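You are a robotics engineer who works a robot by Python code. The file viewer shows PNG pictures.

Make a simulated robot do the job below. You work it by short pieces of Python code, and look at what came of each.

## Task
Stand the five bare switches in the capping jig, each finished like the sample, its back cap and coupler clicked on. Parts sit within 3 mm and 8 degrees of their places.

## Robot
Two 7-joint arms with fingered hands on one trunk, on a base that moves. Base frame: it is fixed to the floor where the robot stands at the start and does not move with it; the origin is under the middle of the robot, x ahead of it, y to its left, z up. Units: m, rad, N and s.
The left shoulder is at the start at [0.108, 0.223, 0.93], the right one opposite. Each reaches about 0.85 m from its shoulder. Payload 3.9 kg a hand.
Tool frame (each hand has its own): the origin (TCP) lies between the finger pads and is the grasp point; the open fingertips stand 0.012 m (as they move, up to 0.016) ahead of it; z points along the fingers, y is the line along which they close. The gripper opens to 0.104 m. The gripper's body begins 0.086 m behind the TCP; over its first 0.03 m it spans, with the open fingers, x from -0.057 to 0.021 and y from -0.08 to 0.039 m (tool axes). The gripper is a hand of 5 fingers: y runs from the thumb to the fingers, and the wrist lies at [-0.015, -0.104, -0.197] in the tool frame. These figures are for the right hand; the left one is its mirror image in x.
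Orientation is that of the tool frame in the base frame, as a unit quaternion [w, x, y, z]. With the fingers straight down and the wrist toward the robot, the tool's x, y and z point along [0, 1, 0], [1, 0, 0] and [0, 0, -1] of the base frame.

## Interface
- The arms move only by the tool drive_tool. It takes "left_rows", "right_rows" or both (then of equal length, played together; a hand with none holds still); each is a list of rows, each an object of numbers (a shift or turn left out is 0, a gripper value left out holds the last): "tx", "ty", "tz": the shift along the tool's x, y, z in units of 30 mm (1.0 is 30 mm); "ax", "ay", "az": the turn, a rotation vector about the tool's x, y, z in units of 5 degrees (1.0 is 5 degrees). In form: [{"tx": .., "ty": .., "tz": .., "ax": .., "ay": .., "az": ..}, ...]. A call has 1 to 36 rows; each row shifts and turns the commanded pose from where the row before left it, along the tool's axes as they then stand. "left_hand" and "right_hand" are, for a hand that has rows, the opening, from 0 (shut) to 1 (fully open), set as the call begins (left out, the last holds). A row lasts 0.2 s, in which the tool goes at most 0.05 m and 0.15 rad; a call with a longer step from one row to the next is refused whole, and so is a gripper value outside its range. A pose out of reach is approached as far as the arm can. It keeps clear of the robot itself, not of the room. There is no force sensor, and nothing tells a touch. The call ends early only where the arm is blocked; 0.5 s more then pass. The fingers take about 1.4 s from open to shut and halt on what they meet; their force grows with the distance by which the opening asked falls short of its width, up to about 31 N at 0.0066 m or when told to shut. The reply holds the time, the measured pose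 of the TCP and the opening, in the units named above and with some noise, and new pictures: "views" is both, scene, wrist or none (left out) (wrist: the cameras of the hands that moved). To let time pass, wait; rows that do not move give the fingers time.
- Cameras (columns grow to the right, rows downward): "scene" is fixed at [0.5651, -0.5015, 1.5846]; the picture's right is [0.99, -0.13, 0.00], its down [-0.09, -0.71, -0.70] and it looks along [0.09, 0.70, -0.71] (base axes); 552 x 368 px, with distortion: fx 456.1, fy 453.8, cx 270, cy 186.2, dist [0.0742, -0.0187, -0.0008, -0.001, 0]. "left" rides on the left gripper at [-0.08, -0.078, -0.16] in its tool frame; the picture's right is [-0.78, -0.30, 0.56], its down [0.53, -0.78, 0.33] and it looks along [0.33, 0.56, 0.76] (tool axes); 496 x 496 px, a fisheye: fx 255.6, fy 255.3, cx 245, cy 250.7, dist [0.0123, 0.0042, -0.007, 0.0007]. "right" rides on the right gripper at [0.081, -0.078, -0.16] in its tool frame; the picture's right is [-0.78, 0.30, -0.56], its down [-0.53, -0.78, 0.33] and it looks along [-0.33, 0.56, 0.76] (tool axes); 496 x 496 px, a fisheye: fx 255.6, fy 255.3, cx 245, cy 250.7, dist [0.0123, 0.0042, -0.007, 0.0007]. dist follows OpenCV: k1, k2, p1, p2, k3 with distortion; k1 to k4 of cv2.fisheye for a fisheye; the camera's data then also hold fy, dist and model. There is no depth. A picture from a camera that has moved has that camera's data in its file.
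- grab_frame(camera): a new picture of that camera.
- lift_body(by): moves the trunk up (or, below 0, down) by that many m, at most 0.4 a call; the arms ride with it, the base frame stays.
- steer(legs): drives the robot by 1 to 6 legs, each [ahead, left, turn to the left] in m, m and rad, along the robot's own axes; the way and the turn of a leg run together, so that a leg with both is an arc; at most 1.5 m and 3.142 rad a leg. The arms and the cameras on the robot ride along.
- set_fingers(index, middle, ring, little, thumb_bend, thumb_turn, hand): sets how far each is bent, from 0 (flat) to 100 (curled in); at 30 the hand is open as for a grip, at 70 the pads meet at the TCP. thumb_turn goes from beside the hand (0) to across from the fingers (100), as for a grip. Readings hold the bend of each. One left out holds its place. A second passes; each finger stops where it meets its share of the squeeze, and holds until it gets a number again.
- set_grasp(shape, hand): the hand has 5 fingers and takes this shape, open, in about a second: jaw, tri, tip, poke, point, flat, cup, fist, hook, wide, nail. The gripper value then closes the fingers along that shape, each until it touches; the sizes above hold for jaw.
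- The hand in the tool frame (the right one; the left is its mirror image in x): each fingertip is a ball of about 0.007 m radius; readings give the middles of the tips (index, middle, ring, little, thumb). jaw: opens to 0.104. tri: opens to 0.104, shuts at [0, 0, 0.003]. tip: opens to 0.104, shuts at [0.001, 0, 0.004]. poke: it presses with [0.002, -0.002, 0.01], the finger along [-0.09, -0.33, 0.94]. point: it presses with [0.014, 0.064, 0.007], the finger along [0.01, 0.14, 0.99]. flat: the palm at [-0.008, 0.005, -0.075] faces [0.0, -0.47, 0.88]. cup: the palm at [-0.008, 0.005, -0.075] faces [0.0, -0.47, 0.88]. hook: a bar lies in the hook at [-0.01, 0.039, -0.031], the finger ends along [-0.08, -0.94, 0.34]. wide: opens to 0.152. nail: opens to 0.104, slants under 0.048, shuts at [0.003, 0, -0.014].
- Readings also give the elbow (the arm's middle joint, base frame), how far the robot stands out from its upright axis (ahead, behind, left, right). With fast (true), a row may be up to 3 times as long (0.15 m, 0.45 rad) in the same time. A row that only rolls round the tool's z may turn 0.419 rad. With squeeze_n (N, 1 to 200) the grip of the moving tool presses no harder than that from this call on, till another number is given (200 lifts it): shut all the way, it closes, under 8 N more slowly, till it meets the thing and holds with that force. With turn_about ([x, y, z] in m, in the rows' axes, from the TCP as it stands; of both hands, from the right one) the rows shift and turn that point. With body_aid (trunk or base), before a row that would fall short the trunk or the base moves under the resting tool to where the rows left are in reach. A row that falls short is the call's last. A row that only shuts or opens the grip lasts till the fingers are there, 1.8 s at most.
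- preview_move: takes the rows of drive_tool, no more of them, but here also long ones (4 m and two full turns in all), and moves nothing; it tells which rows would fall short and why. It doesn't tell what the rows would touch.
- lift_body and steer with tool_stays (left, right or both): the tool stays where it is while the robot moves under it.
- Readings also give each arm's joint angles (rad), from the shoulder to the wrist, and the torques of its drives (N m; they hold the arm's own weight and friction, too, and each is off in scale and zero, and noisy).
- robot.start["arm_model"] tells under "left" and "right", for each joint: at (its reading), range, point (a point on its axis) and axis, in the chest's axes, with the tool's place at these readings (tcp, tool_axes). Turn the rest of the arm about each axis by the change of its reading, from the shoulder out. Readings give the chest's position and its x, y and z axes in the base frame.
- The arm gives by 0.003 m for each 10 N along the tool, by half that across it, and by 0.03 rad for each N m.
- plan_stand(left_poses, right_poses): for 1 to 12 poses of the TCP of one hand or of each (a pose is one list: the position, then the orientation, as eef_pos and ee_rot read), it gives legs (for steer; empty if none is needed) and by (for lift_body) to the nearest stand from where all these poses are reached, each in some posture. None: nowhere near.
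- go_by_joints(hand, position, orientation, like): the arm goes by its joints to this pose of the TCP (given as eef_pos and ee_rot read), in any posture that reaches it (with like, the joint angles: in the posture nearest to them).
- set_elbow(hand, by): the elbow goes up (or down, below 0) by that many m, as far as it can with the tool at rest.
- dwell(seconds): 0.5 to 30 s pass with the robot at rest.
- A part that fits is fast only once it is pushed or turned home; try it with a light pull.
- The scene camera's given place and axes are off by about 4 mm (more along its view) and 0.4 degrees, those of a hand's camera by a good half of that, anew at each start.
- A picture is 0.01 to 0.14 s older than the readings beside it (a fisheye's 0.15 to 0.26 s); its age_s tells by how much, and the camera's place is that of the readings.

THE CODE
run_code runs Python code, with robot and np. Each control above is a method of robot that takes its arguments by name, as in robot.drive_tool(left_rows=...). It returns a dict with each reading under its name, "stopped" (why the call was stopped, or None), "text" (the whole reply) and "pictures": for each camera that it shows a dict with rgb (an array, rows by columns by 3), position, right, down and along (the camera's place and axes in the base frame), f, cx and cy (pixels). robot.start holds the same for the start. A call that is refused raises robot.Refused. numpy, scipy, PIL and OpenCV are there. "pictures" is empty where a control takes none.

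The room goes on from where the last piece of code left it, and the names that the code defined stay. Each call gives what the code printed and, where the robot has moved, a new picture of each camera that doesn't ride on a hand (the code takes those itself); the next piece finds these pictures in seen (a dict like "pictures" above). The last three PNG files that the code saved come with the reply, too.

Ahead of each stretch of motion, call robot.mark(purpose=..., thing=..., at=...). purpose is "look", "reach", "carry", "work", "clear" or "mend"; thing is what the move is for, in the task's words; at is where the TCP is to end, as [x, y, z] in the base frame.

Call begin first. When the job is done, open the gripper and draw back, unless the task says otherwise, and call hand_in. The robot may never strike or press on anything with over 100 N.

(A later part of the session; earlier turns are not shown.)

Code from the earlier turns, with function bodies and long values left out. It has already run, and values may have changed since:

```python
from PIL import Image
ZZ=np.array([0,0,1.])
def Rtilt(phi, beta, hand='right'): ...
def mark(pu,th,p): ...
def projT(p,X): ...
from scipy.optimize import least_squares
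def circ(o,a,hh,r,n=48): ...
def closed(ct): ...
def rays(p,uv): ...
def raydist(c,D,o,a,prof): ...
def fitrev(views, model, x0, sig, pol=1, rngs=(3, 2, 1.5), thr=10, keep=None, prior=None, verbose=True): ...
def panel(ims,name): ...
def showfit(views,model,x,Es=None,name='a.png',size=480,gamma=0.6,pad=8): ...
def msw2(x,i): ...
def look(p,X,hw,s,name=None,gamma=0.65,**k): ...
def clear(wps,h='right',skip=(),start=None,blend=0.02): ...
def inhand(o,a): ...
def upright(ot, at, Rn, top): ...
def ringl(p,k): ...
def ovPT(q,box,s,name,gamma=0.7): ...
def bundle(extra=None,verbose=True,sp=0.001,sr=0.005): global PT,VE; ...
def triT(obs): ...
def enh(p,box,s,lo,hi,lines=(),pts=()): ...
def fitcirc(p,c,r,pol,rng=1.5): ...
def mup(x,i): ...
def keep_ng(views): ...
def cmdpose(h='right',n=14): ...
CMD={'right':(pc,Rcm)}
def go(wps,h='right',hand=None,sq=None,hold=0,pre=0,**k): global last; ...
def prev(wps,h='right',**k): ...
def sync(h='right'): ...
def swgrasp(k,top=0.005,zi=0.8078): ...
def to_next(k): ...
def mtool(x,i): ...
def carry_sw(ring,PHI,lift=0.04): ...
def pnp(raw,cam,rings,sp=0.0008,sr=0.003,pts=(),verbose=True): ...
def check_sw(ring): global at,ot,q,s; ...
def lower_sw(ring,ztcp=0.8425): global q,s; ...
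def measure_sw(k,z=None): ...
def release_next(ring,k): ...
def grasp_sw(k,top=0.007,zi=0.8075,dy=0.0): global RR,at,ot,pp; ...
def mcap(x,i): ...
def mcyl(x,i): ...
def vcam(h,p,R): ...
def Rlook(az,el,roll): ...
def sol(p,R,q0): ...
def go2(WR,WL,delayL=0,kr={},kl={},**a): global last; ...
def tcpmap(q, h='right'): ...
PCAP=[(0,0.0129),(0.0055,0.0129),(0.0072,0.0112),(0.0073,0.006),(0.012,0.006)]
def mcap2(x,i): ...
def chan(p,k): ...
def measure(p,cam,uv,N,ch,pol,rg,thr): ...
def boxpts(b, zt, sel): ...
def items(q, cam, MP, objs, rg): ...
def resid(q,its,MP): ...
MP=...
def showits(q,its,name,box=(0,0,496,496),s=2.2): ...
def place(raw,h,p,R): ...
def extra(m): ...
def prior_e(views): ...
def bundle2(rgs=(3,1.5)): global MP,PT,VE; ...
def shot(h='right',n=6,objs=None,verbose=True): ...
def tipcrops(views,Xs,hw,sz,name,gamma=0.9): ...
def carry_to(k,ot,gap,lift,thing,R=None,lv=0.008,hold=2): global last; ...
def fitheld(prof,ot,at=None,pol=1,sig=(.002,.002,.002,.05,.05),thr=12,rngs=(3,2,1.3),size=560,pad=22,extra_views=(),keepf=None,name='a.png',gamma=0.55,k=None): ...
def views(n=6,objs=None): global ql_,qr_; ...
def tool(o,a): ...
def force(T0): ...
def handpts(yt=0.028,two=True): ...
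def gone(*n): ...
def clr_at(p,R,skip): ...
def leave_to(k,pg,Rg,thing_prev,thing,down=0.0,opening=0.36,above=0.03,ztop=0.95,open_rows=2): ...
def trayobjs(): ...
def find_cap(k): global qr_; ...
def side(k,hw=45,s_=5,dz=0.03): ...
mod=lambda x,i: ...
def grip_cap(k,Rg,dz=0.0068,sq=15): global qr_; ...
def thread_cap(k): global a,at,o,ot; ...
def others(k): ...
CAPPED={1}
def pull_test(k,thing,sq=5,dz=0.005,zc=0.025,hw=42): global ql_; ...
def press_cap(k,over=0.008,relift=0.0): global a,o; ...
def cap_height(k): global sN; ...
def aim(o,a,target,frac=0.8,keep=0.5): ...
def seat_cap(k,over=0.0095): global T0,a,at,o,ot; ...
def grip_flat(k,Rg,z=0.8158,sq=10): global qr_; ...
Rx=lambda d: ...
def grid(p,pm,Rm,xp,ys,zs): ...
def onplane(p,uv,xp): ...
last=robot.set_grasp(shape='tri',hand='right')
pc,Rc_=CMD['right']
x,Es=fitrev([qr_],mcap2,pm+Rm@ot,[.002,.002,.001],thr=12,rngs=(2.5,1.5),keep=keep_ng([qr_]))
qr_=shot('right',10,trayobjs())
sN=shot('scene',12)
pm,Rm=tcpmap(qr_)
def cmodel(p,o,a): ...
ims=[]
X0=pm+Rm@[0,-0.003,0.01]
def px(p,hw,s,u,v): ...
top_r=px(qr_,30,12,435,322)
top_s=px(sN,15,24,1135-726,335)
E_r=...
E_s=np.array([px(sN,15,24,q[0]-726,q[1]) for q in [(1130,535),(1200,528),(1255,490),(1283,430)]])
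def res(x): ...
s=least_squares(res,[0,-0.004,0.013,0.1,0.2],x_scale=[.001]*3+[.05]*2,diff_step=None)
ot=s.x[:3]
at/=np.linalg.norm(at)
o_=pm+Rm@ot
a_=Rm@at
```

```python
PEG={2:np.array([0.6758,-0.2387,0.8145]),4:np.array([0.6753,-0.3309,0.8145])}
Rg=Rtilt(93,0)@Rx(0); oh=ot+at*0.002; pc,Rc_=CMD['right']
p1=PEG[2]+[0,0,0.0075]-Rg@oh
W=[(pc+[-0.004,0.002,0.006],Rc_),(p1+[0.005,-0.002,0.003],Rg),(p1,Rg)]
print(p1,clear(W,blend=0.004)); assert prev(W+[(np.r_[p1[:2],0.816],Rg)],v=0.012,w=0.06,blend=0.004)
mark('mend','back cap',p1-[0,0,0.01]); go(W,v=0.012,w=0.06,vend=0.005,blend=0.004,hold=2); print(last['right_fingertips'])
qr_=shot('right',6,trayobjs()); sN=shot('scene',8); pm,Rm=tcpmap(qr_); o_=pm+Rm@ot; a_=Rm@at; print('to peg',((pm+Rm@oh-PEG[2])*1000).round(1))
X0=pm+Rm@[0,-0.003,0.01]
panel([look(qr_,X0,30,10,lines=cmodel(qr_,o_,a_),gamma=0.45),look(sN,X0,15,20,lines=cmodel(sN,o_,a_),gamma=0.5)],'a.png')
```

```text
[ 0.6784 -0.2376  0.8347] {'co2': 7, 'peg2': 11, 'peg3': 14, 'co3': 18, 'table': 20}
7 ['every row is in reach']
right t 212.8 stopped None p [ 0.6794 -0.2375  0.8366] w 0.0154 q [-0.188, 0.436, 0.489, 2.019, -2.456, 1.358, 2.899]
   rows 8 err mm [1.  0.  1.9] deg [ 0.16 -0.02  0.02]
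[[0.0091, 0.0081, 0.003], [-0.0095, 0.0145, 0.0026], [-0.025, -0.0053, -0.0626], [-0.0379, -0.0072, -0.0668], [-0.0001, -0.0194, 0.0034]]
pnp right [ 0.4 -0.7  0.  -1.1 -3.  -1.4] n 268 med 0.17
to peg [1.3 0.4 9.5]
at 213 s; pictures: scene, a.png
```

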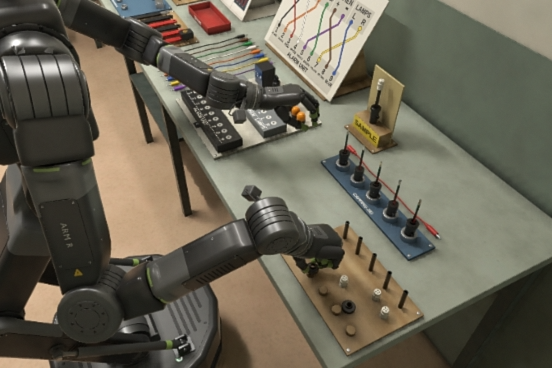

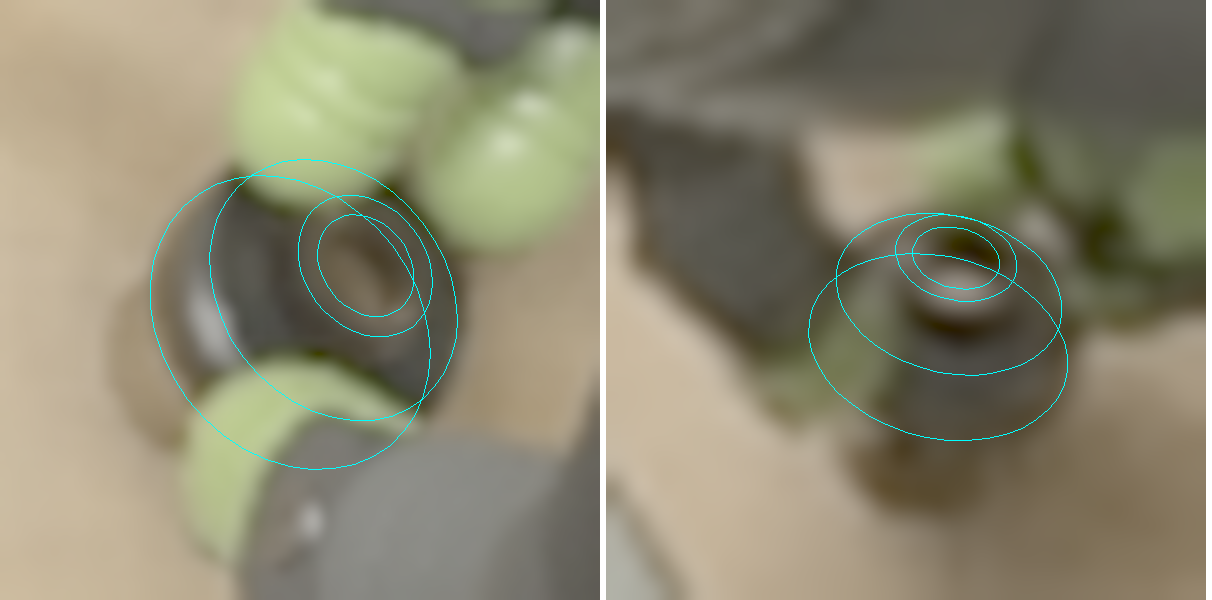

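```python
pc,Rc_=CMD['right']; p=pc+[-0.0013,-0.0004,-0.0113]
go([(p,Rc_)],v=0.005,vend=0.003); go([],hand=0.33,hold=2); print(last['right_fingertips'])
MP['cap2']=np.array([0.6758,-0.2387,0.8106])
x,im=find_cap(2); pm,Rm=tcpmap(qr_); print(pm,Rm.T@(x-pm)); sN=shot('scene',8)
panel([im,look(sN,x,15,16,lines=cmodel(sN,x,ZZ),gamma=0.5)],'a.png')
```

```text
right t 213.8 stopped None p [ 0.6788 -0.238   0.8276] w 0.0155 q [-0.169, 0.37, 0.52, 2.002, -2.485, 1.368, 2.826]
   rows 4 err mm [1.8 0.  4.2] deg [ 0.23 -0.12  0.12]
right t 215.4 stopped None p [ 0.6772 -0.237   0.8249] w 0.0351 q [-0.171, 0.368, 0.518, 2.0, -2.485, 1.367, 2.826]
   rows 2 err mm [0.1 0.9 1.5] deg [0.18 0.14 0.18]
[[0.0087, 0.0243, 0.0044], [-0.0088, 0.0245, 0.0027], [-0.0258, -0.0069, -0.0555], [-0.0363, -0.0084, -0.0623], [0.0007, -0.0244, 0.0039]]
pnp right [ 1.2 -0.5 -0.3 -1.3 -1.1  1. ] n 275 med 0.14
map-cmd [0.4 0.5 2.4]
fit [ 0.676  -0.2388  0.8123] sd [0.2  0.19 0.41] n [96] med 0.13
was [ 0.6758 -0.2387  0.8106]
[ 0.6774 -0.2375  0.8258] [-0.0014 -0.0015  0.0135]
at 215 s; pictures: scene, a.png
```

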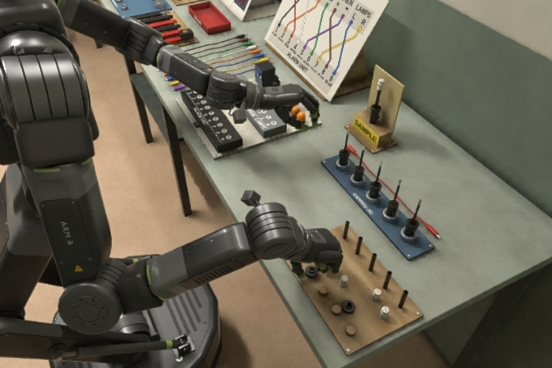

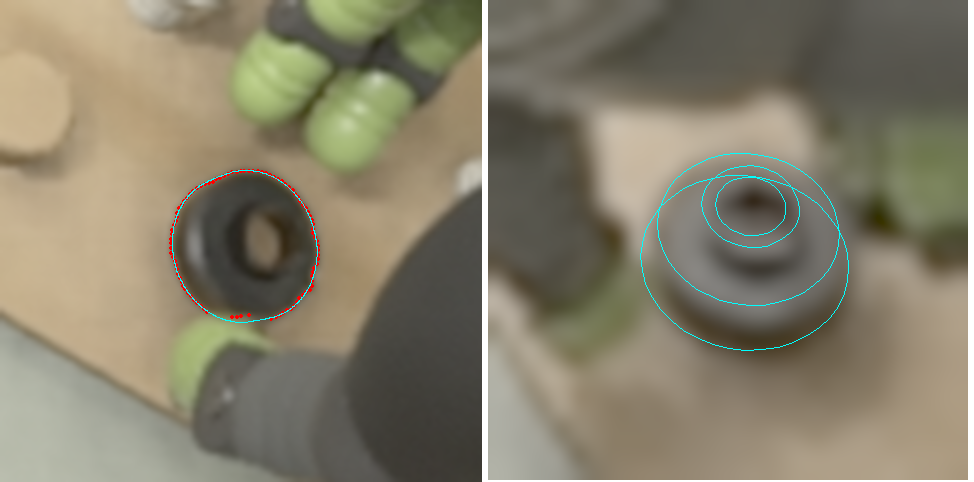

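```python
MP['cap2']=np.array([0.6760,-0.2394,0.8106])
ot=grip_cap(2,Rg,dz=0.0062)
```

```text
right t 216.1 stopped None p [ 0.6785 -0.2393  0.8172] w 0.0351 q [-0.176, 0.361, 0.517, 1.984, -2.487, 1.347, 2.812]
   rows 2 err mm [2.  0.1 0.4] deg [0.18 0.14 0.18]
right t 218.0 stopped None p [ 0.6783 -0.2393  0.8174] w 0.0211 q [-0.176, 0.361, 0.517, 1.984, -2.487, 1.347, 2.812]
   rows 3 err mm [1.8 0.1 0.6] deg [0.18 0.14 0.18]
[[0.009, 0.015, 0.0041], [-0.0085, 0.0174, 0.003], [-0.0241, -0.0069, -0.0624], [-0.0354, -0.007, -0.068], [-0.0002, -0.0169, 0.0024]]
pnp right [ 0.5 -0.1 -2.2 -1.6 -1.2  1.2] n 277 med 0.15
fit [ 0.6766 -0.2385  0.8146] sd [0.24 0.25 0.5 ] n [46] med 0.09
in tool [ 0.0004 -0.0003  0.0045]
at 218 s; pictures: scene, b.png
```

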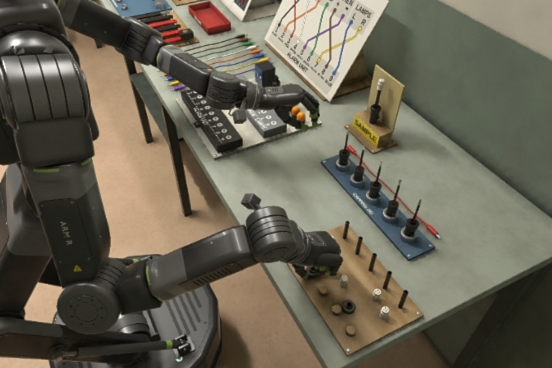

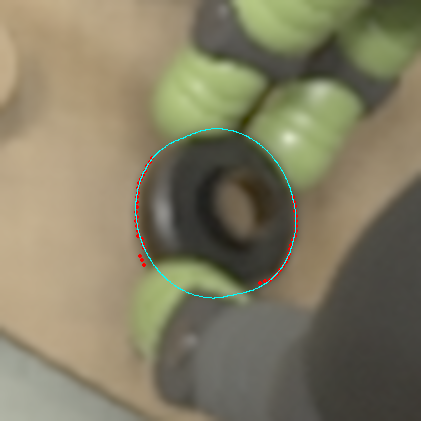

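```python
ot=np.array([0.0,-0.001,0.006]); HP=handpts(0.019)
carry_to(2,ot,0.005,0.018,'back cap')
views(); o,a=fitheld(PCAP,ot,k=2)
```

```text
{'co2': 7, 'w2': 9, 'peg2': 12, 'table': 23, 'w1': 28}
12 ['every row is in reach']
right t 221.8 stopped None p [ 0.9099 -0.0668  0.9392] w 0.0197 q [0.841, 0.394, -0.175, 1.208, -2.197, 1.578, 2.321]
err [2.1 1.2 1.8] [[0.009, 0.015, 0.0041], [-0.0084, 0.0154, 0.0033], [-0.025, -0.0033, -0.0657], [-0.0371, -0.0046, -0.0709], [0.0018, -0.017, 0.0018]]
pnp right [ 0.1 -0.2 -0.2 -1.7  0.7  0.3] n 178 med 0.19
pnp left [-0.1  0.3  2.  -2.6 -1.8 -1.7] n 147 med 0.15
fit [ 0.9111 -0.0664  0.9327  0.0229  0.0015] sd [ 0.11  0.09  0.1  10.65 12.53] n [50, 40] med 0.16
in tool [-0.0006  0.0012  0.0067] [-0.0143  0.0169 -0.9998] tilt deg [1.3 0.1] ('to tip mm', array([3.8, 2.3, 6.3]))
at 222 s; pictures: scene, a.png
```

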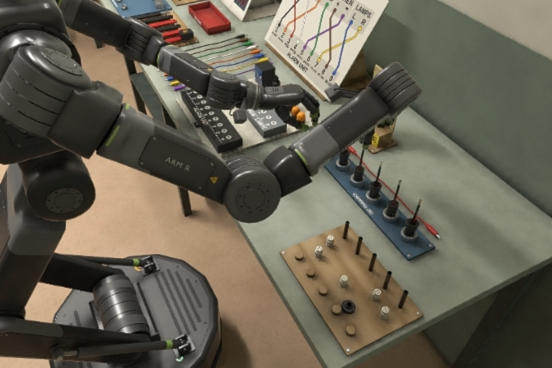

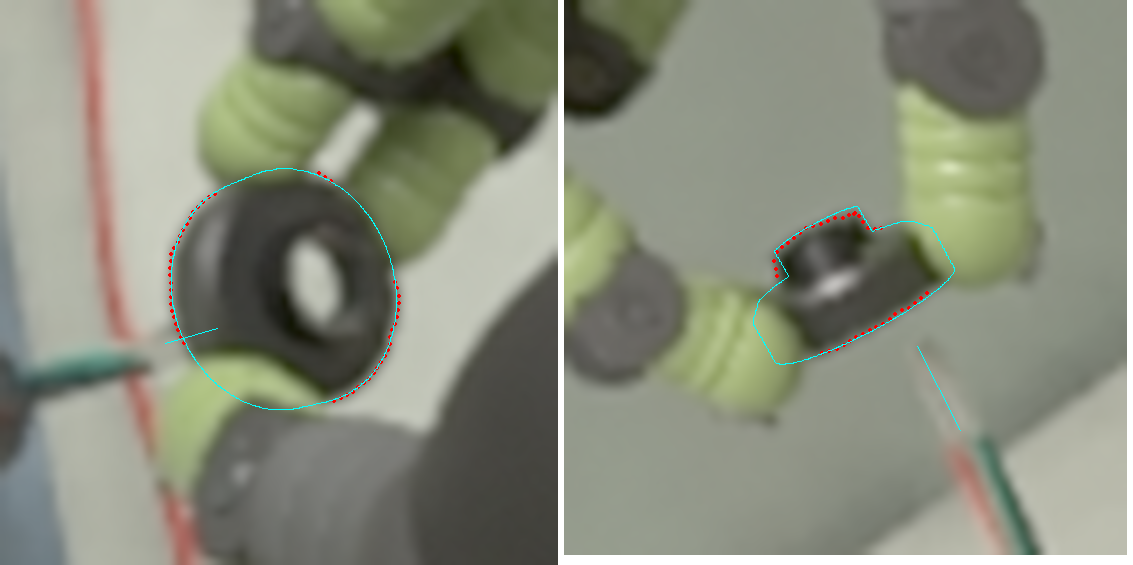

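```python
thread_cap(2)
```

```text
right t 223.7 stopped None p [ 0.9054 -0.0714  0.9111] w 0.0191 q [0.777, 0.4, -0.168, 1.218, -2.194, 1.518, 2.285]
   rows 9 err mm [ 1.2 -1.5  1.3] deg [0.17 0.28 0.2 ]
pnp right [-0.1 -1.4  0.4  0.5  0.4  1.3] n 158 med 0.19
pnp left [-0.1  0.2  1.8 -2.4 -1.8 -1.7] n 145 med 0.17
fit [ 0.9072 -0.0696  0.9043 -0.0179  0.0325] sd [ 0.12  0.08  0.12  9.78 11.61] n [46, 33] med 0.14
in tool [-0.0011  0.001   0.0069] [ 0.0252  0.0286 -0.9993] tilt deg [-1.   1.9] ('to tip mm', array([ -0.1,  -0.8, -22. ]))
map-cmd [1.4 0.1 1.4]
at 224 s; pictures: scene, a.png
```

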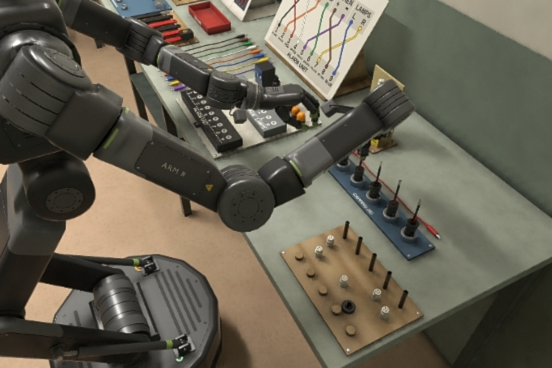

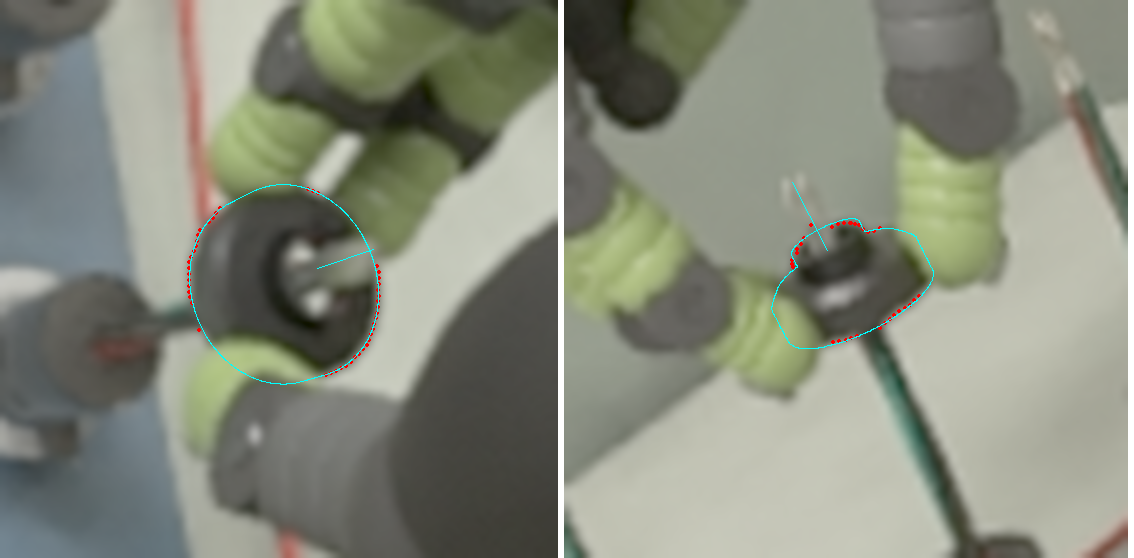

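```python
print(seat_cap(2,0.0115))
```

```text
right t 225.4 stopped None p [ 0.9064 -0.071   0.864 ] w 0.0191 q [0.733, 0.384, -0.175, 1.129, -2.183, 1.422, 2.208]
   rows 8 err mm [ 2.  -1.3  1.7] deg [0.17 0.06 0.08]
pnp right [-0.5 -0.5  0.5  1.8 -4.1  0.2] n 102 med 0.1
pnp left [-0.   0.   1.3 -2.4 -3.  -1.3] n 123 med 0.15
to switch [-0.1 -0.2  1.8]
right t 227.3 stopped None p [ 0.9065 -0.0684  0.8536] w 0.0192 q [0.724, 0.368, -0.154, 1.105, -2.201, 1.405, 2.176]
   rows 9 err mm [2.  1.1 8.1] deg [ 0.37 -0.31 -0.03]
F [ 0.5 -0.5 11.4] [[0.0082, 0.0145, 0.0036], [-0.0084, 0.0154, 0.0033], [-0.025, -0.0033, -0.0657], [-0.0371, -0.0046, -0.0709], [-0.0001, -0.0169, 0.003]]
pnp right [ 0.5  0.3 -0.2 -1.7 -1.2 -2.1] n 106 med 0.11
pnp left [-0.2 -0.1 -0.2 -0.1  0.5 -1.3] n 122 med 0.12
fit [ 0.9082 -0.0692  0.8492 -0.0079 -0.0243] sd [ 0.29  0.13  0.27 21.11 18.76] n [21, 16] med 0.11
in tool [-0.0014  0.0008  0.0046] [-0.0065  0.001  -1.    ] tilt deg [-0.5 -1.4] 
cap-switch [ 0.9  0.  -5.2]
0.008105541512658632
at 227 s; pictures: scene, a.png
```

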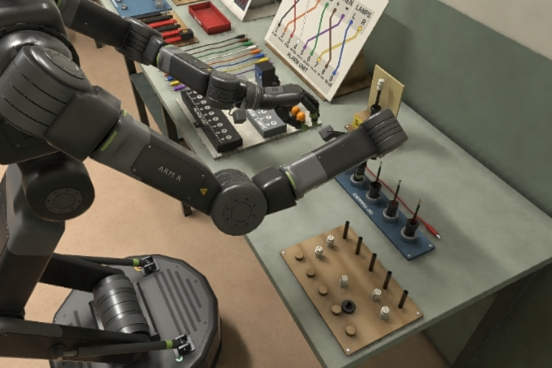

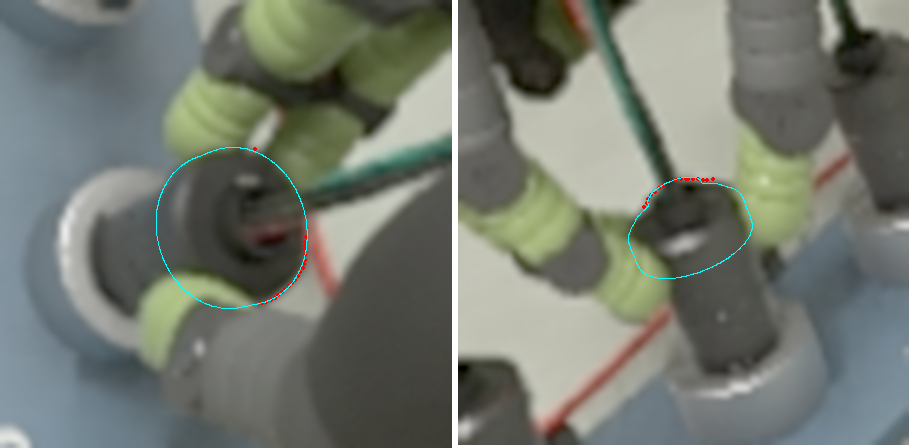

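```python
pull_test(2,'back cap',dz=0.008)
```

```text
right t 229.1 stopped None p [ 0.9058 -0.0692  0.8624] w 0.0192 q [0.731, 0.374, -0.157, 1.127, -2.199, 1.429, 2.199]
   rows 8 err mm [1.3 0.4 0.8] deg [0.12 0.21 0.1 ]
pnp left [ 0.2  0.1  0.6 -3.  -1.6 -1.4] n 122 med 0.12
at 229 s; pictures: scene, b.png
```

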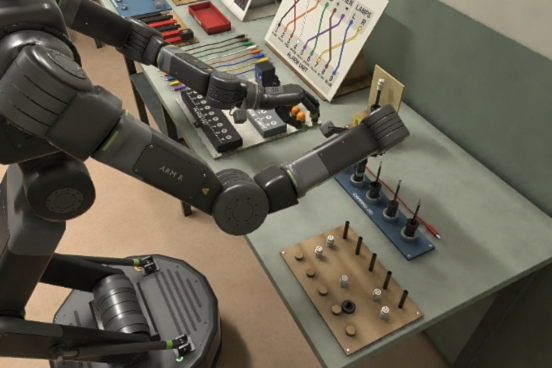

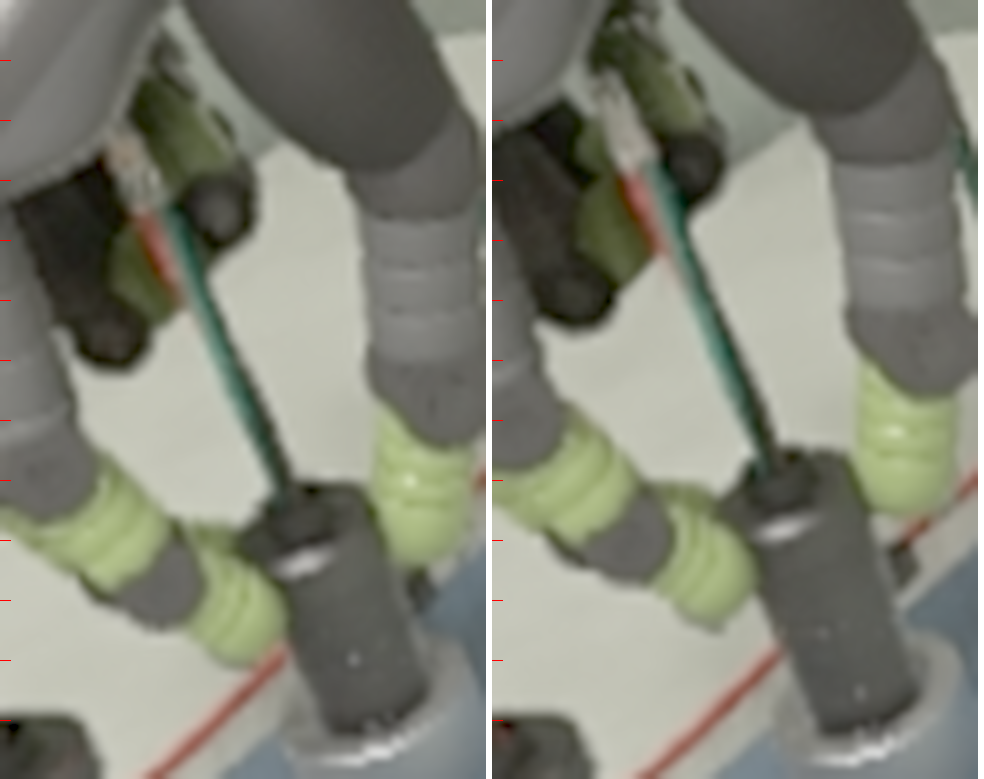

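```python
CAPPED.add(2); JO=others(0); HP=handpts(0.0236)
MP['cap4'][2]=0.8062
Rg=Rtilt(123,0)@Rx(-0.8); pg=MP['cap4']+[-0.0008,0,0.0115]
leave_to(2,pg,Rg,'back cap','back cap',down=0.0065,opening=0.31,above=0.010)
x,im=find_cap(4); pm,Rm=tcpmap(qr_); print(pm,Rm.T@(x-pm),last['right_fingertips'])
panel([im,look(shot('scene',8),x,30,8)],'a.png'); print(clr_at(np.r_[pm[:2],0.8185],Rm,('cap4','col4')))
```

```text
right t 230.4 stopped None p [ 0.9059 -0.07    0.8563] w 0.0183 q [0.721, 0.375, -0.157, 1.124, -2.196, 1.417, 2.189]
   rows 2 err mm [ 1.4 -0.5  1.2] deg [0.02 0.01 0.08]
{'peg4': 5, 'co3': 6, 'cap4': 8, 'w2': 11, 'col4': 12}
13 ['every row is in reach']
right t 232.1 stopped None p [ 0.9052 -0.071   0.8551] w 0.0319 q [0.721, 0.374, -0.157, 1.121, -2.197, 1.417, 2.189]
   rows 2 err mm [ 0.8 -1.4 -0. ] deg [0.17 0.05 0.21]
right t 236.5 stopped None p [ 0.6993 -0.3364  0.8287] w 0.0319 q [0.026, 0.665, 0.555, 1.454, -2.004, 1.485, 2.101]
   rows 18 err mm [ 0.6 -1.5  1. ] deg [ 0.05 -0.01  0.19]
pnp right [-0.1  0.1 -0.3 -0.8 -2.   1.5] n 321 med 0.16
map-cmd [ 0.  -1.5  0.9]
fit [ 0.6992 -0.3351  0.8063] sd [0.11 0.05 0.12] n [69] med 0.12
was [ 0.6995 -0.3349  0.8062]
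[ 0.6987 -0.3364  0.8286] [0.0007 0.0007 0.0223] [[0.0088, 0.0241, 0.004], [-0.008, 0.0231, 0.0032], [-0.0252, -0.0076, -0.0548], [-0.0361, -0.0079, -0.0616], [-0.0003, -0.0247, 0.0035]]
{'peg4': 2, 'co3': 6, 'table': 6, 'peg5': 9, 'co4': 14}
at 237 s; pictures: scene, a.png
```

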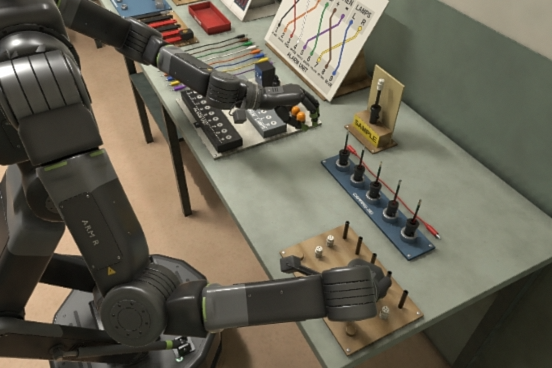

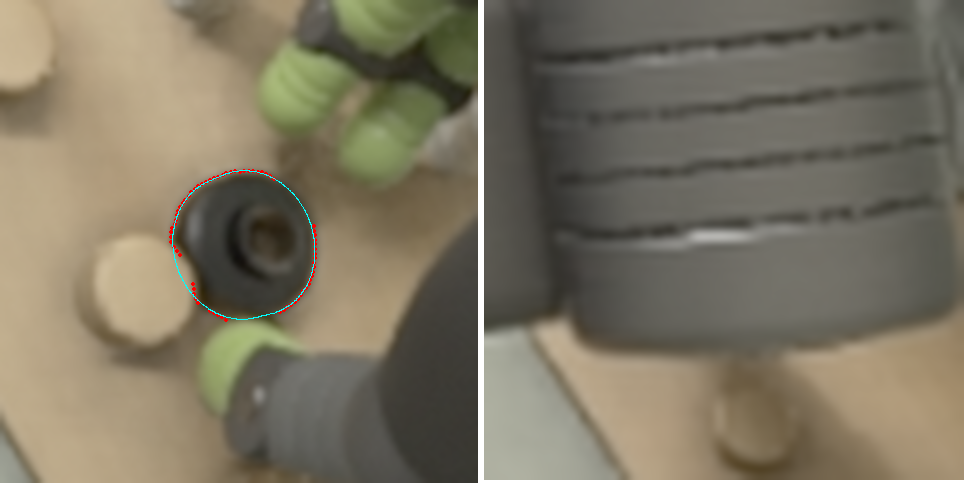

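```python
MP['cap4']=x.copy(); Rg=Rtilt(126,0)@Rx(-0.8); pc,Rc_=CMD['right']; p=np.r_[pc[:2]+[0.0002,0.0008],0.8152]
T0=np.array(last['right_joint torques'])
mark('reach','back cap',p); go([(p,Rg)],v=0.005,vend=0.003); print(force(T0),last['right_fingertips'])
go([],hand=0.0,sq=3.5,hold=2); print(force(T0),last['right_fingertips']); gone('cap4','col4')
qr_=shot('right',4,trayobjs()); pm,Rm=tcpmap(qr_); print('tcp map',pm)
x,Es=fitrev([qr_],mcap2,MP['cap4'],[.002,.002,.0003],thr=12,rngs=(2.5,1.5),keep=keep_ng([qr_])); ot=Rm.T@(x-pm); print('in tool',ot)
showfit([qr_],mcap2,x,Es,'b.png',size=520,pad=25)
```

```text
right t 237.9 stopped None p [ 0.7005 -0.3354  0.8191] w 0.032 q [0.04, 0.672, 0.529, 1.403, -1.983, 1.485, 2.033]
   rows 5 err mm [ 1.5 -1.3  3.9] deg [0.08 0.23 0.05]
[-0.7 -0.1  5.1] [[0.0088, 0.0241, 0.004], [-0.008, 0.0231, 0.0032], [-0.0252, -0.0076, -0.0548], [-0.0361, -0.0079, -0.0616], [0.0007, -0.0239, 0.0028]]
right t 239.4 stopped None p [ 0.6996 -0.335   0.8191] w 0.0124 q [0.04, 0.672, 0.531, 1.405, -1.984, 1.487, 2.035]
   rows 2 err mm [ 0.7 -0.9  3.9] deg [0.01 0.14 0.19]
[-1.6 -1.9  6.6] [[0.009, 0.013, 0.0052], [-0.0072, 0.0144, 0.0037], [-0.024, -0.007, -0.0585], [-0.0355, -0.0081, -0.0653], [-0.0001, -0.0196, 0.003]]
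pnp right [ 0.8  0.2 -0.6 -1.2 -1.5  2.1] n 301 med 0.16
tcp map [ 0.6994 -0.3356  0.8197]
fit [ 0.6984 -0.3375  0.8061] sd [0.26 0.08 0.33] n [46] med 0.13
in tool [-0.001  -0.002   0.0136]
at 239 s; pictures: scene, b.png
```

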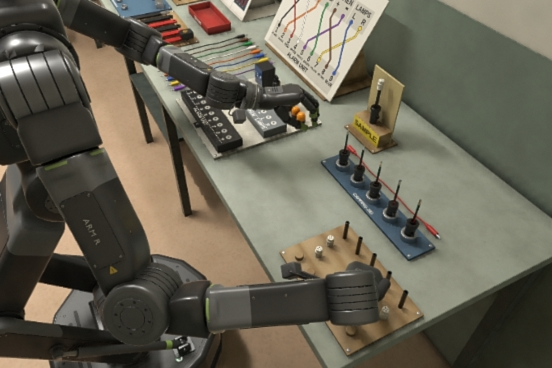

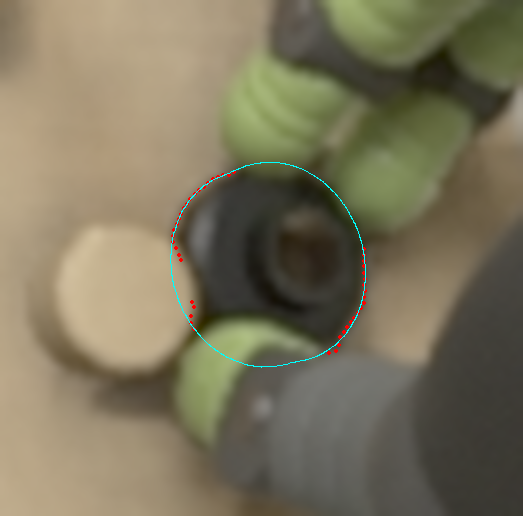

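```python
pc,Rc_=CMD['right']; ot=np.array([-0.001,-0.002,0.0146]); oh=ot-[0,0,0.002]
p1=PEG[4]+[-0.0008,0.0005,0.0075]-Rc_@oh
W=[(np.r_[pc[:2],p1[2]+0.002],Rc_),(p1,Rc_)]
print(p1,clear(W[1:],start=W[0])); print(clr_at(np.r_[PEG[4][:2],0.818],Rc_,('peg4',)))
mark('carry','back cap',p1-[0,0,0.01]); go(W,v=0.007,vend=0.005,blend=0.004,hold=2); print(last['right_fingertips'])
qr_=shot('right',8,trayobjs()); sN=shot('scene',8); pm,Rm=tcpmap(qr_); at=np.array([0,0,-1.]); o_=pm+Rm@ot; a_=Rm@at; print('to peg',((pm+Rm@oh-PEG[4])*1000).round(1))
X0=pm+Rm@[0,-0.003,0.01]
panel([look(qr_,X0,30,10,lines=cmodel(qr_,o_,a_)+[closed(projT(qr_,circ(PEG[4],ZZ,0,0.0085,40)))],gamma=0.45),look(qr_,X0,30,10,gamma=0.45),look(sN,X0,15,20,lines=cmodel(sN,o_,a_),gamma=0.5)],'a.png')
```

```text
[ 0.6754 -0.3285  0.8346] {'co3': 9, 'peg4': 11, 'peg3': 16, 'peg5': 18, 'co4': 21}
{'table': 6, 'co3': 10, 'peg3': 12, 'peg5': 19, 'co5': 31}
right t 241.9 stopped None p [ 0.6748 -0.3289  0.8346] w 0.0 q [-0.052, 0.667, 0.6, 1.527, -1.951, 1.524, 2.082]
   rows 10 err mm [-0.5 -0.4 -0. ] deg [0.19 0.   0.2 ]
[[0.0075, 0.0031, 0.0044], [-0.0083, 0.0035, 0.0038], [-0.0253, -0.0069, -0.0597], [-0.0357, -0.007, -0.0655], [0.0002, -0.0056, 0.0034]]
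pnp right [ 2.1 -0.1  0.  -0.7 -2.8  3.1] n 259 med 0.13
to peg [-0.4 -0.5  8.3]
at 242 s; pictures: scene, a.png
```

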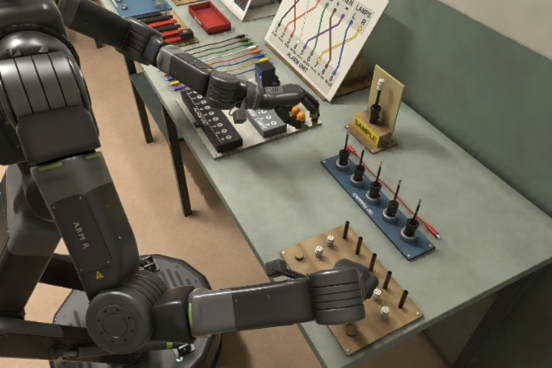

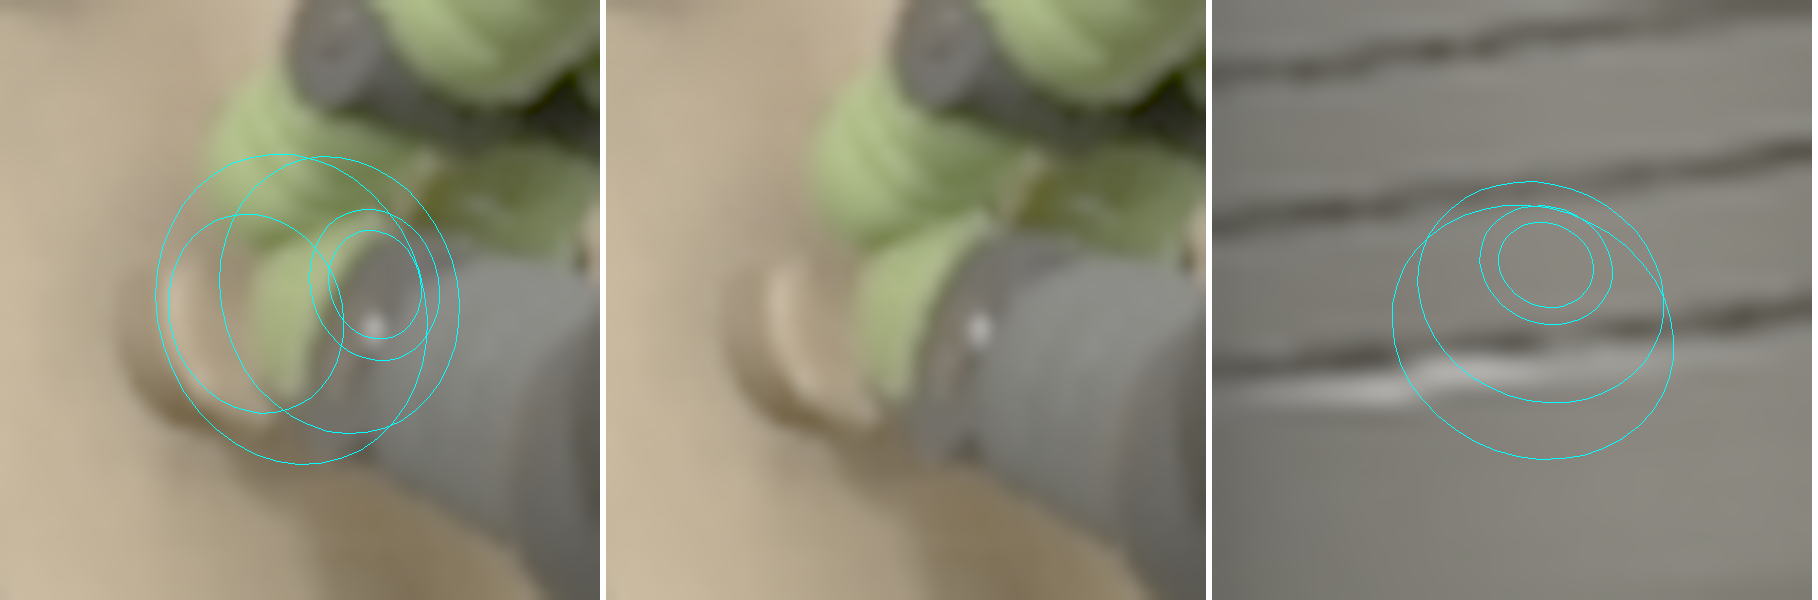

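```python
panel([look(qr_,MP['cap4'],70,6,lines=cmodel(qr_,MP['cap4'],ZZ),gamma=0.6),look(sN,MP['cap4'],50,8,gamma=0.7)],'a.png')
```

```text
at 242 s; pictures: a.png
```

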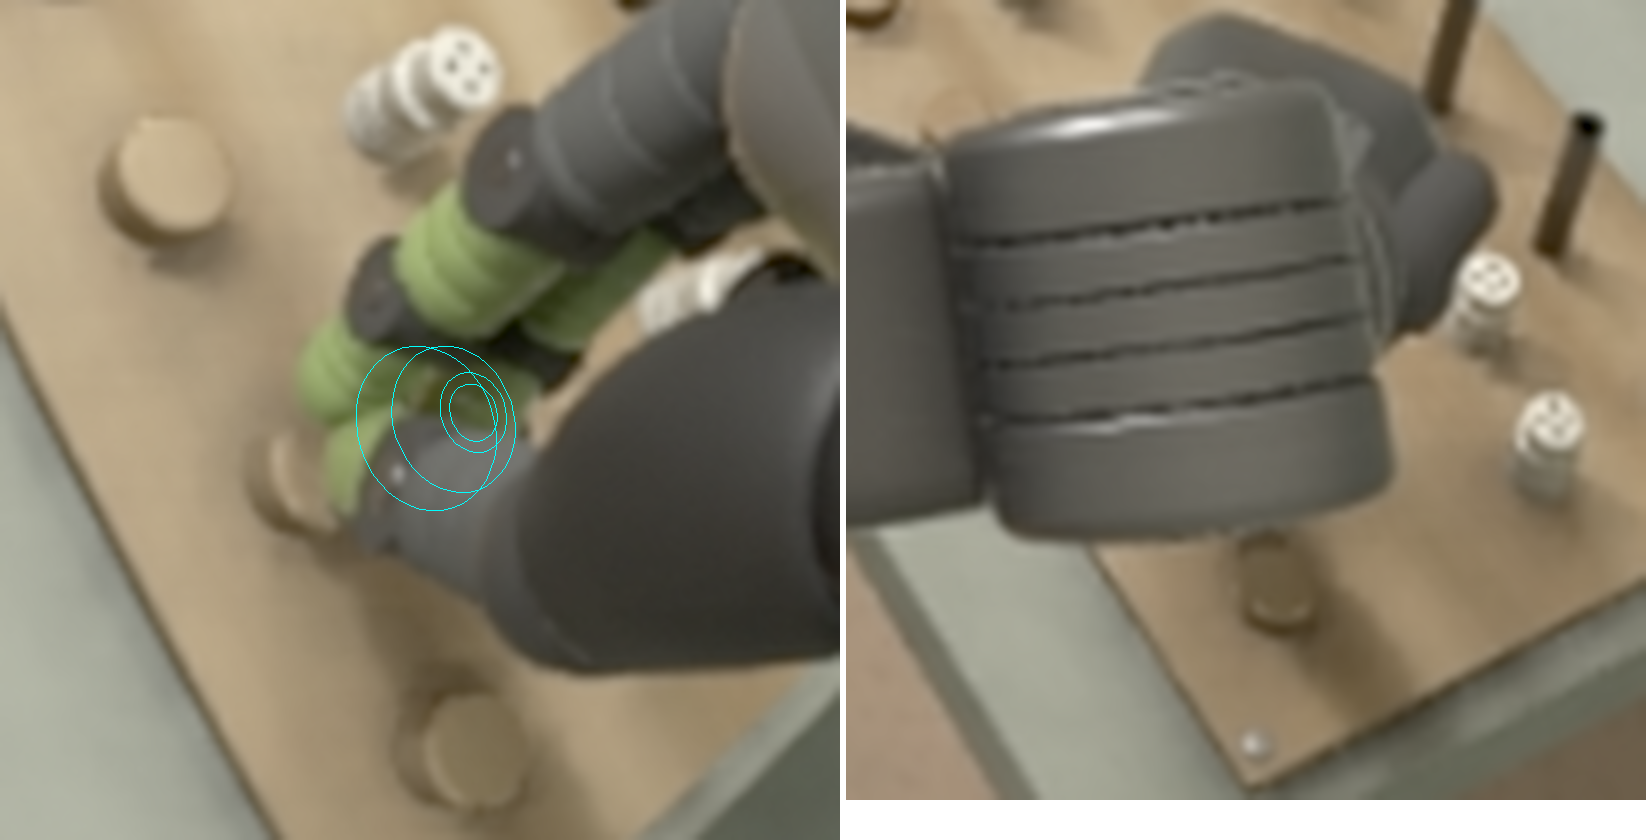

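```python
pc,Rc_=CMD['right']; p=np.r_[0.698,-0.3365,0.8335]
mark('mend','back cap',np.r_[p[:2],0.818]); go([(p,Rc_)],hand=0.31,v=0.01,hold=2)
qr_=shot('right',6,trayobjs()); pm,Rm=tcpmap(qr_)
look(qr_,MP['cap4'],50,8,'a.png',lines=cmodel(qr_,MP['cap4'],ZZ),gamma=0.6)
```

```text
right t 243.3 stopped None p [ 0.6974 -0.3369  0.8335] w 0.0325 q [0.031, 0.696, 0.538, 1.435, -1.96, 1.506, 2.065]
   rows 6 err mm [-0.6 -0.4  0. ] deg [0.19 0.   0.2 ]
pnp right [ 2.3 -0.6 -0.1 -0.6 -1.9  2.3] n 300 med 0.19
at 243 s; pictures: scene, a.png
```

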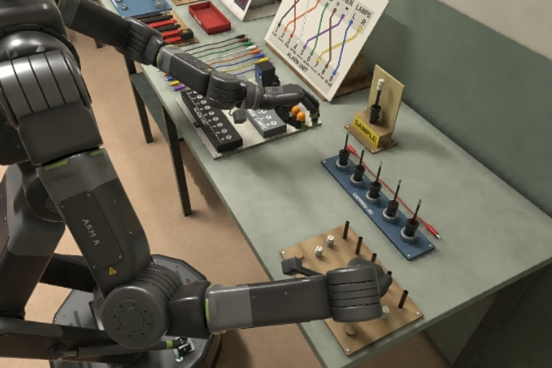

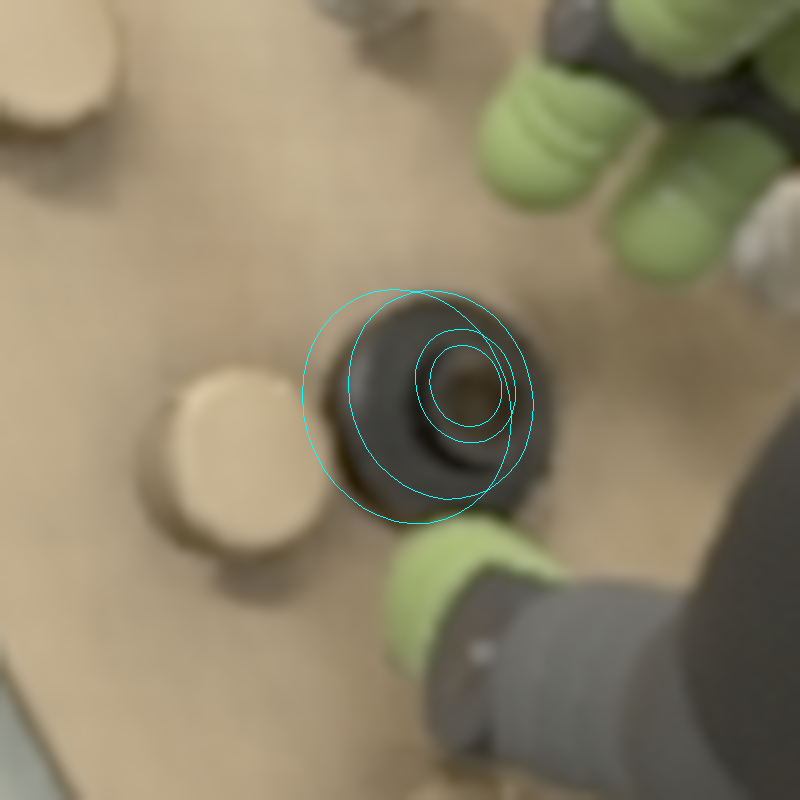

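```python
x,Es=fitrev([qr_],mcap2,MP['cap4']+[0.001,-0.002,0],[.003,.003,.0001],thr=15,rngs=(4,2.5,1.5),keep=keep_ng([qr_]))
c,D=rays(qr_,projT(qr_,x+[0,0,0.003])); t=(0.8092-c[2])/D[0,2]; X=c+D[0]*t; MP['cap4']=np.r_[X[:2],0.8062]; print(MP['cap4'])
def nailpts(yt=0.025):
    P_=[]
    def seg(a,b,r,n=5): 
        for t in np.linspace(0,1,n): P_.append(np.r_[np.array(a)*(1-t)+np.array(b)*t,r])
    d=yt-0.025
    for x_ in (-0.042,-0.02,0.005): seg((x_,0.022,-0.085),(x_,-0.045,-0.12),0.017)
    seg((0.001,-0.0266-d,-0.0152),(0.001,-0.047-d,-0.019),0.0085); seg((0.001,-0.047-d,-0.019),(0,-0.047,-0.05),0.011)
    seg((0.002,0.0247+d,-0.0135),(0.002,0.043+d,-0.02),0.0078); seg((0.002,0.043+d,-0.02),(0.002,0.056+d,-0.043),0.009)
    seg((-0.009,0.005,-0.027),(-0.009,0.036,-0.032),0.0085); seg((-0.025,0.003,-0.035),(-0.025,0.034,-0.037),0.0085); seg((-0.039,0.002,-0.04),(-0.042,0.028,-0.042),0.0085)
    return np.array(P_)
HP=nailpts(); NC=np.array([0.0018,-0.001,-0.007])
for beta in (0,-8):
  for phi in (116,120,123,126,130):
    R=Rtilt(phi,beta); print(beta,phi,clr_at(MP['cap4']-R@NC,R,()))
for phi in (105,110,115,120):
    R=Rtilt(phi,-8); print('peg',phi,clr_at(np.r_[PEG[4][:2],0.811]-R@NC,R,('peg4',)))
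```

```text
fit [ 0.7003 -0.3376  0.8063] sd [0.09 0.05 0.1 ] n [78] med 0.1
[ 0.7004 -0.3376  0.8062]
0 116 {'co4': 1, 'peg4': 2, 'co5': 4, 'peg5': 5, 'table': 5}
0 120 {'co4': 0, 'peg5': 2, 'peg4': 4, 'table': 5, 'co5': 5}
0 123 {'peg5': 0, 'co4': 0, 'peg4': 5, 'table': 5, 'co5': 6}
0 126 {'peg5': -3, 'co4': 0, 'table': 5, 'peg4': 6, 'co5': 6}
0 130 {'peg5': -5, 'co4': 1, 'table': 5, 'co5': 7, 'peg4': 8}
-8 116 {'peg4': 1, 'co4': 4, 'table': 5, 'peg5': 6, 'co5': 12}
-8 120 {'peg4': 3, 'peg5': 3, 'co4': 4, 'table': 5, 'co5': 13}
-8 123 {'peg5': 1, 'peg4': 4, 'co4': 5, 'table': 5, 'co3': 11}
-8 126 {'peg5': -1, 'table': 5, 'peg4': 5, 'co4': 5, 'co3': 9}
-8 130 {'peg5': -4, 'table': 5, 'co3': 5, 'co4': 6, 'peg4': 7}
peg 105 {'table': 10, 'co3': 10, 'peg5': 25, 'co4': 28, 'co5': 29}
peg 110 {'co3': 6, 'table': 10, 'peg5': 26, 'peg3': 27, 'co4': 29}
peg 115 {'co3': 2, 'table': 10, 'peg3': 25, 'peg5': 25, 'co4': 28}
peg 120 {'co3': -1, 'table': 10, 'peg3': 23, 'peg5': 23, 'co4': 29}
at 243 s; pictures: none, as the robot has not moved
```

```python
Rg=Rtilt(119.5,-8); pg=MP['cap4']-Rg@NC; pc,Rc_=CMD['right']
assert prev([(np.r_[pg[:2],0.849],Rg),(pg-[0,0,0.003],Rg)])
mark('mend','back cap',pg); go([(np.r_[pg[:2],0.849],Rg)],v=0.012,w=0.07)
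last=robot.set_grasp(shape='nail',hand='right')
go([(pg+[0,0,0.014],Rg)],hand=0.35,v=0.012,vend=0.006,pre=4,hold=2); print(last['right_fingertips'])
x,im=find_cap(4); pm,Rm=tcpmap(qr_); ft=np.array(last['right_fingertips']); mid=pm+Rm@(ft[0]+ft[4])/2; print('mid-cap',((mid-MP['cap4'])*1000).round(1), clr_at(pm-[0,0,0.014],Rm,()))
panel([look(qr_,MP['cap4']+[0,0,0.01],65,6),look(shot('scene',8),MP['cap4'],50,8)],'a.png')
```

```text
4 ['every row is in reach']
right t 244.4 stopped None p [ 0.703  -0.3391  0.8494] w 0.0325 q [-0.044, 0.653, 0.578, 1.62, -2.089, 1.408, 2.19]
   rows 4 err mm [0.4 0.3 0.4] deg [ 0.45 -0.01  0.22]
right t 248.9 stopped None p [ 0.7014 -0.3397  0.8125] w 0.0357 q [-0.044, 0.604, 0.564, 1.553, -2.115, 1.351, 2.117]
   rows 11 err mm [-1.2 -0.2 -1. ] deg [0.53 0.08 0.21]
[[0.0027, 0.0256, -0.0146], [-0.0089, -0.0037, -0.0469], [-0.0247, -0.0064, -0.0553], [-0.036, -0.0077, -0.0624], [0.001, -0.0256, -0.0153]]
pnp right [ 1.2 -1.2 -0.1 -1.5 -2.8  0.7] n 349 med 0.17
map-cmd [-0.6  0.3 -0.3]
fit [ 0.7002 -0.3376  0.8063] sd [0.17 0.07 0.19] n [88] med 0.14
was [ 0.7004 -0.3376  0.8062]
mid-cap [-0.2  1.6 21.6] {'peg4': 2, 'peg5': 4, 'co4': 4, 'table': 5, 'co5': 12}
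at 249 s; pictures: scene, a.png
```

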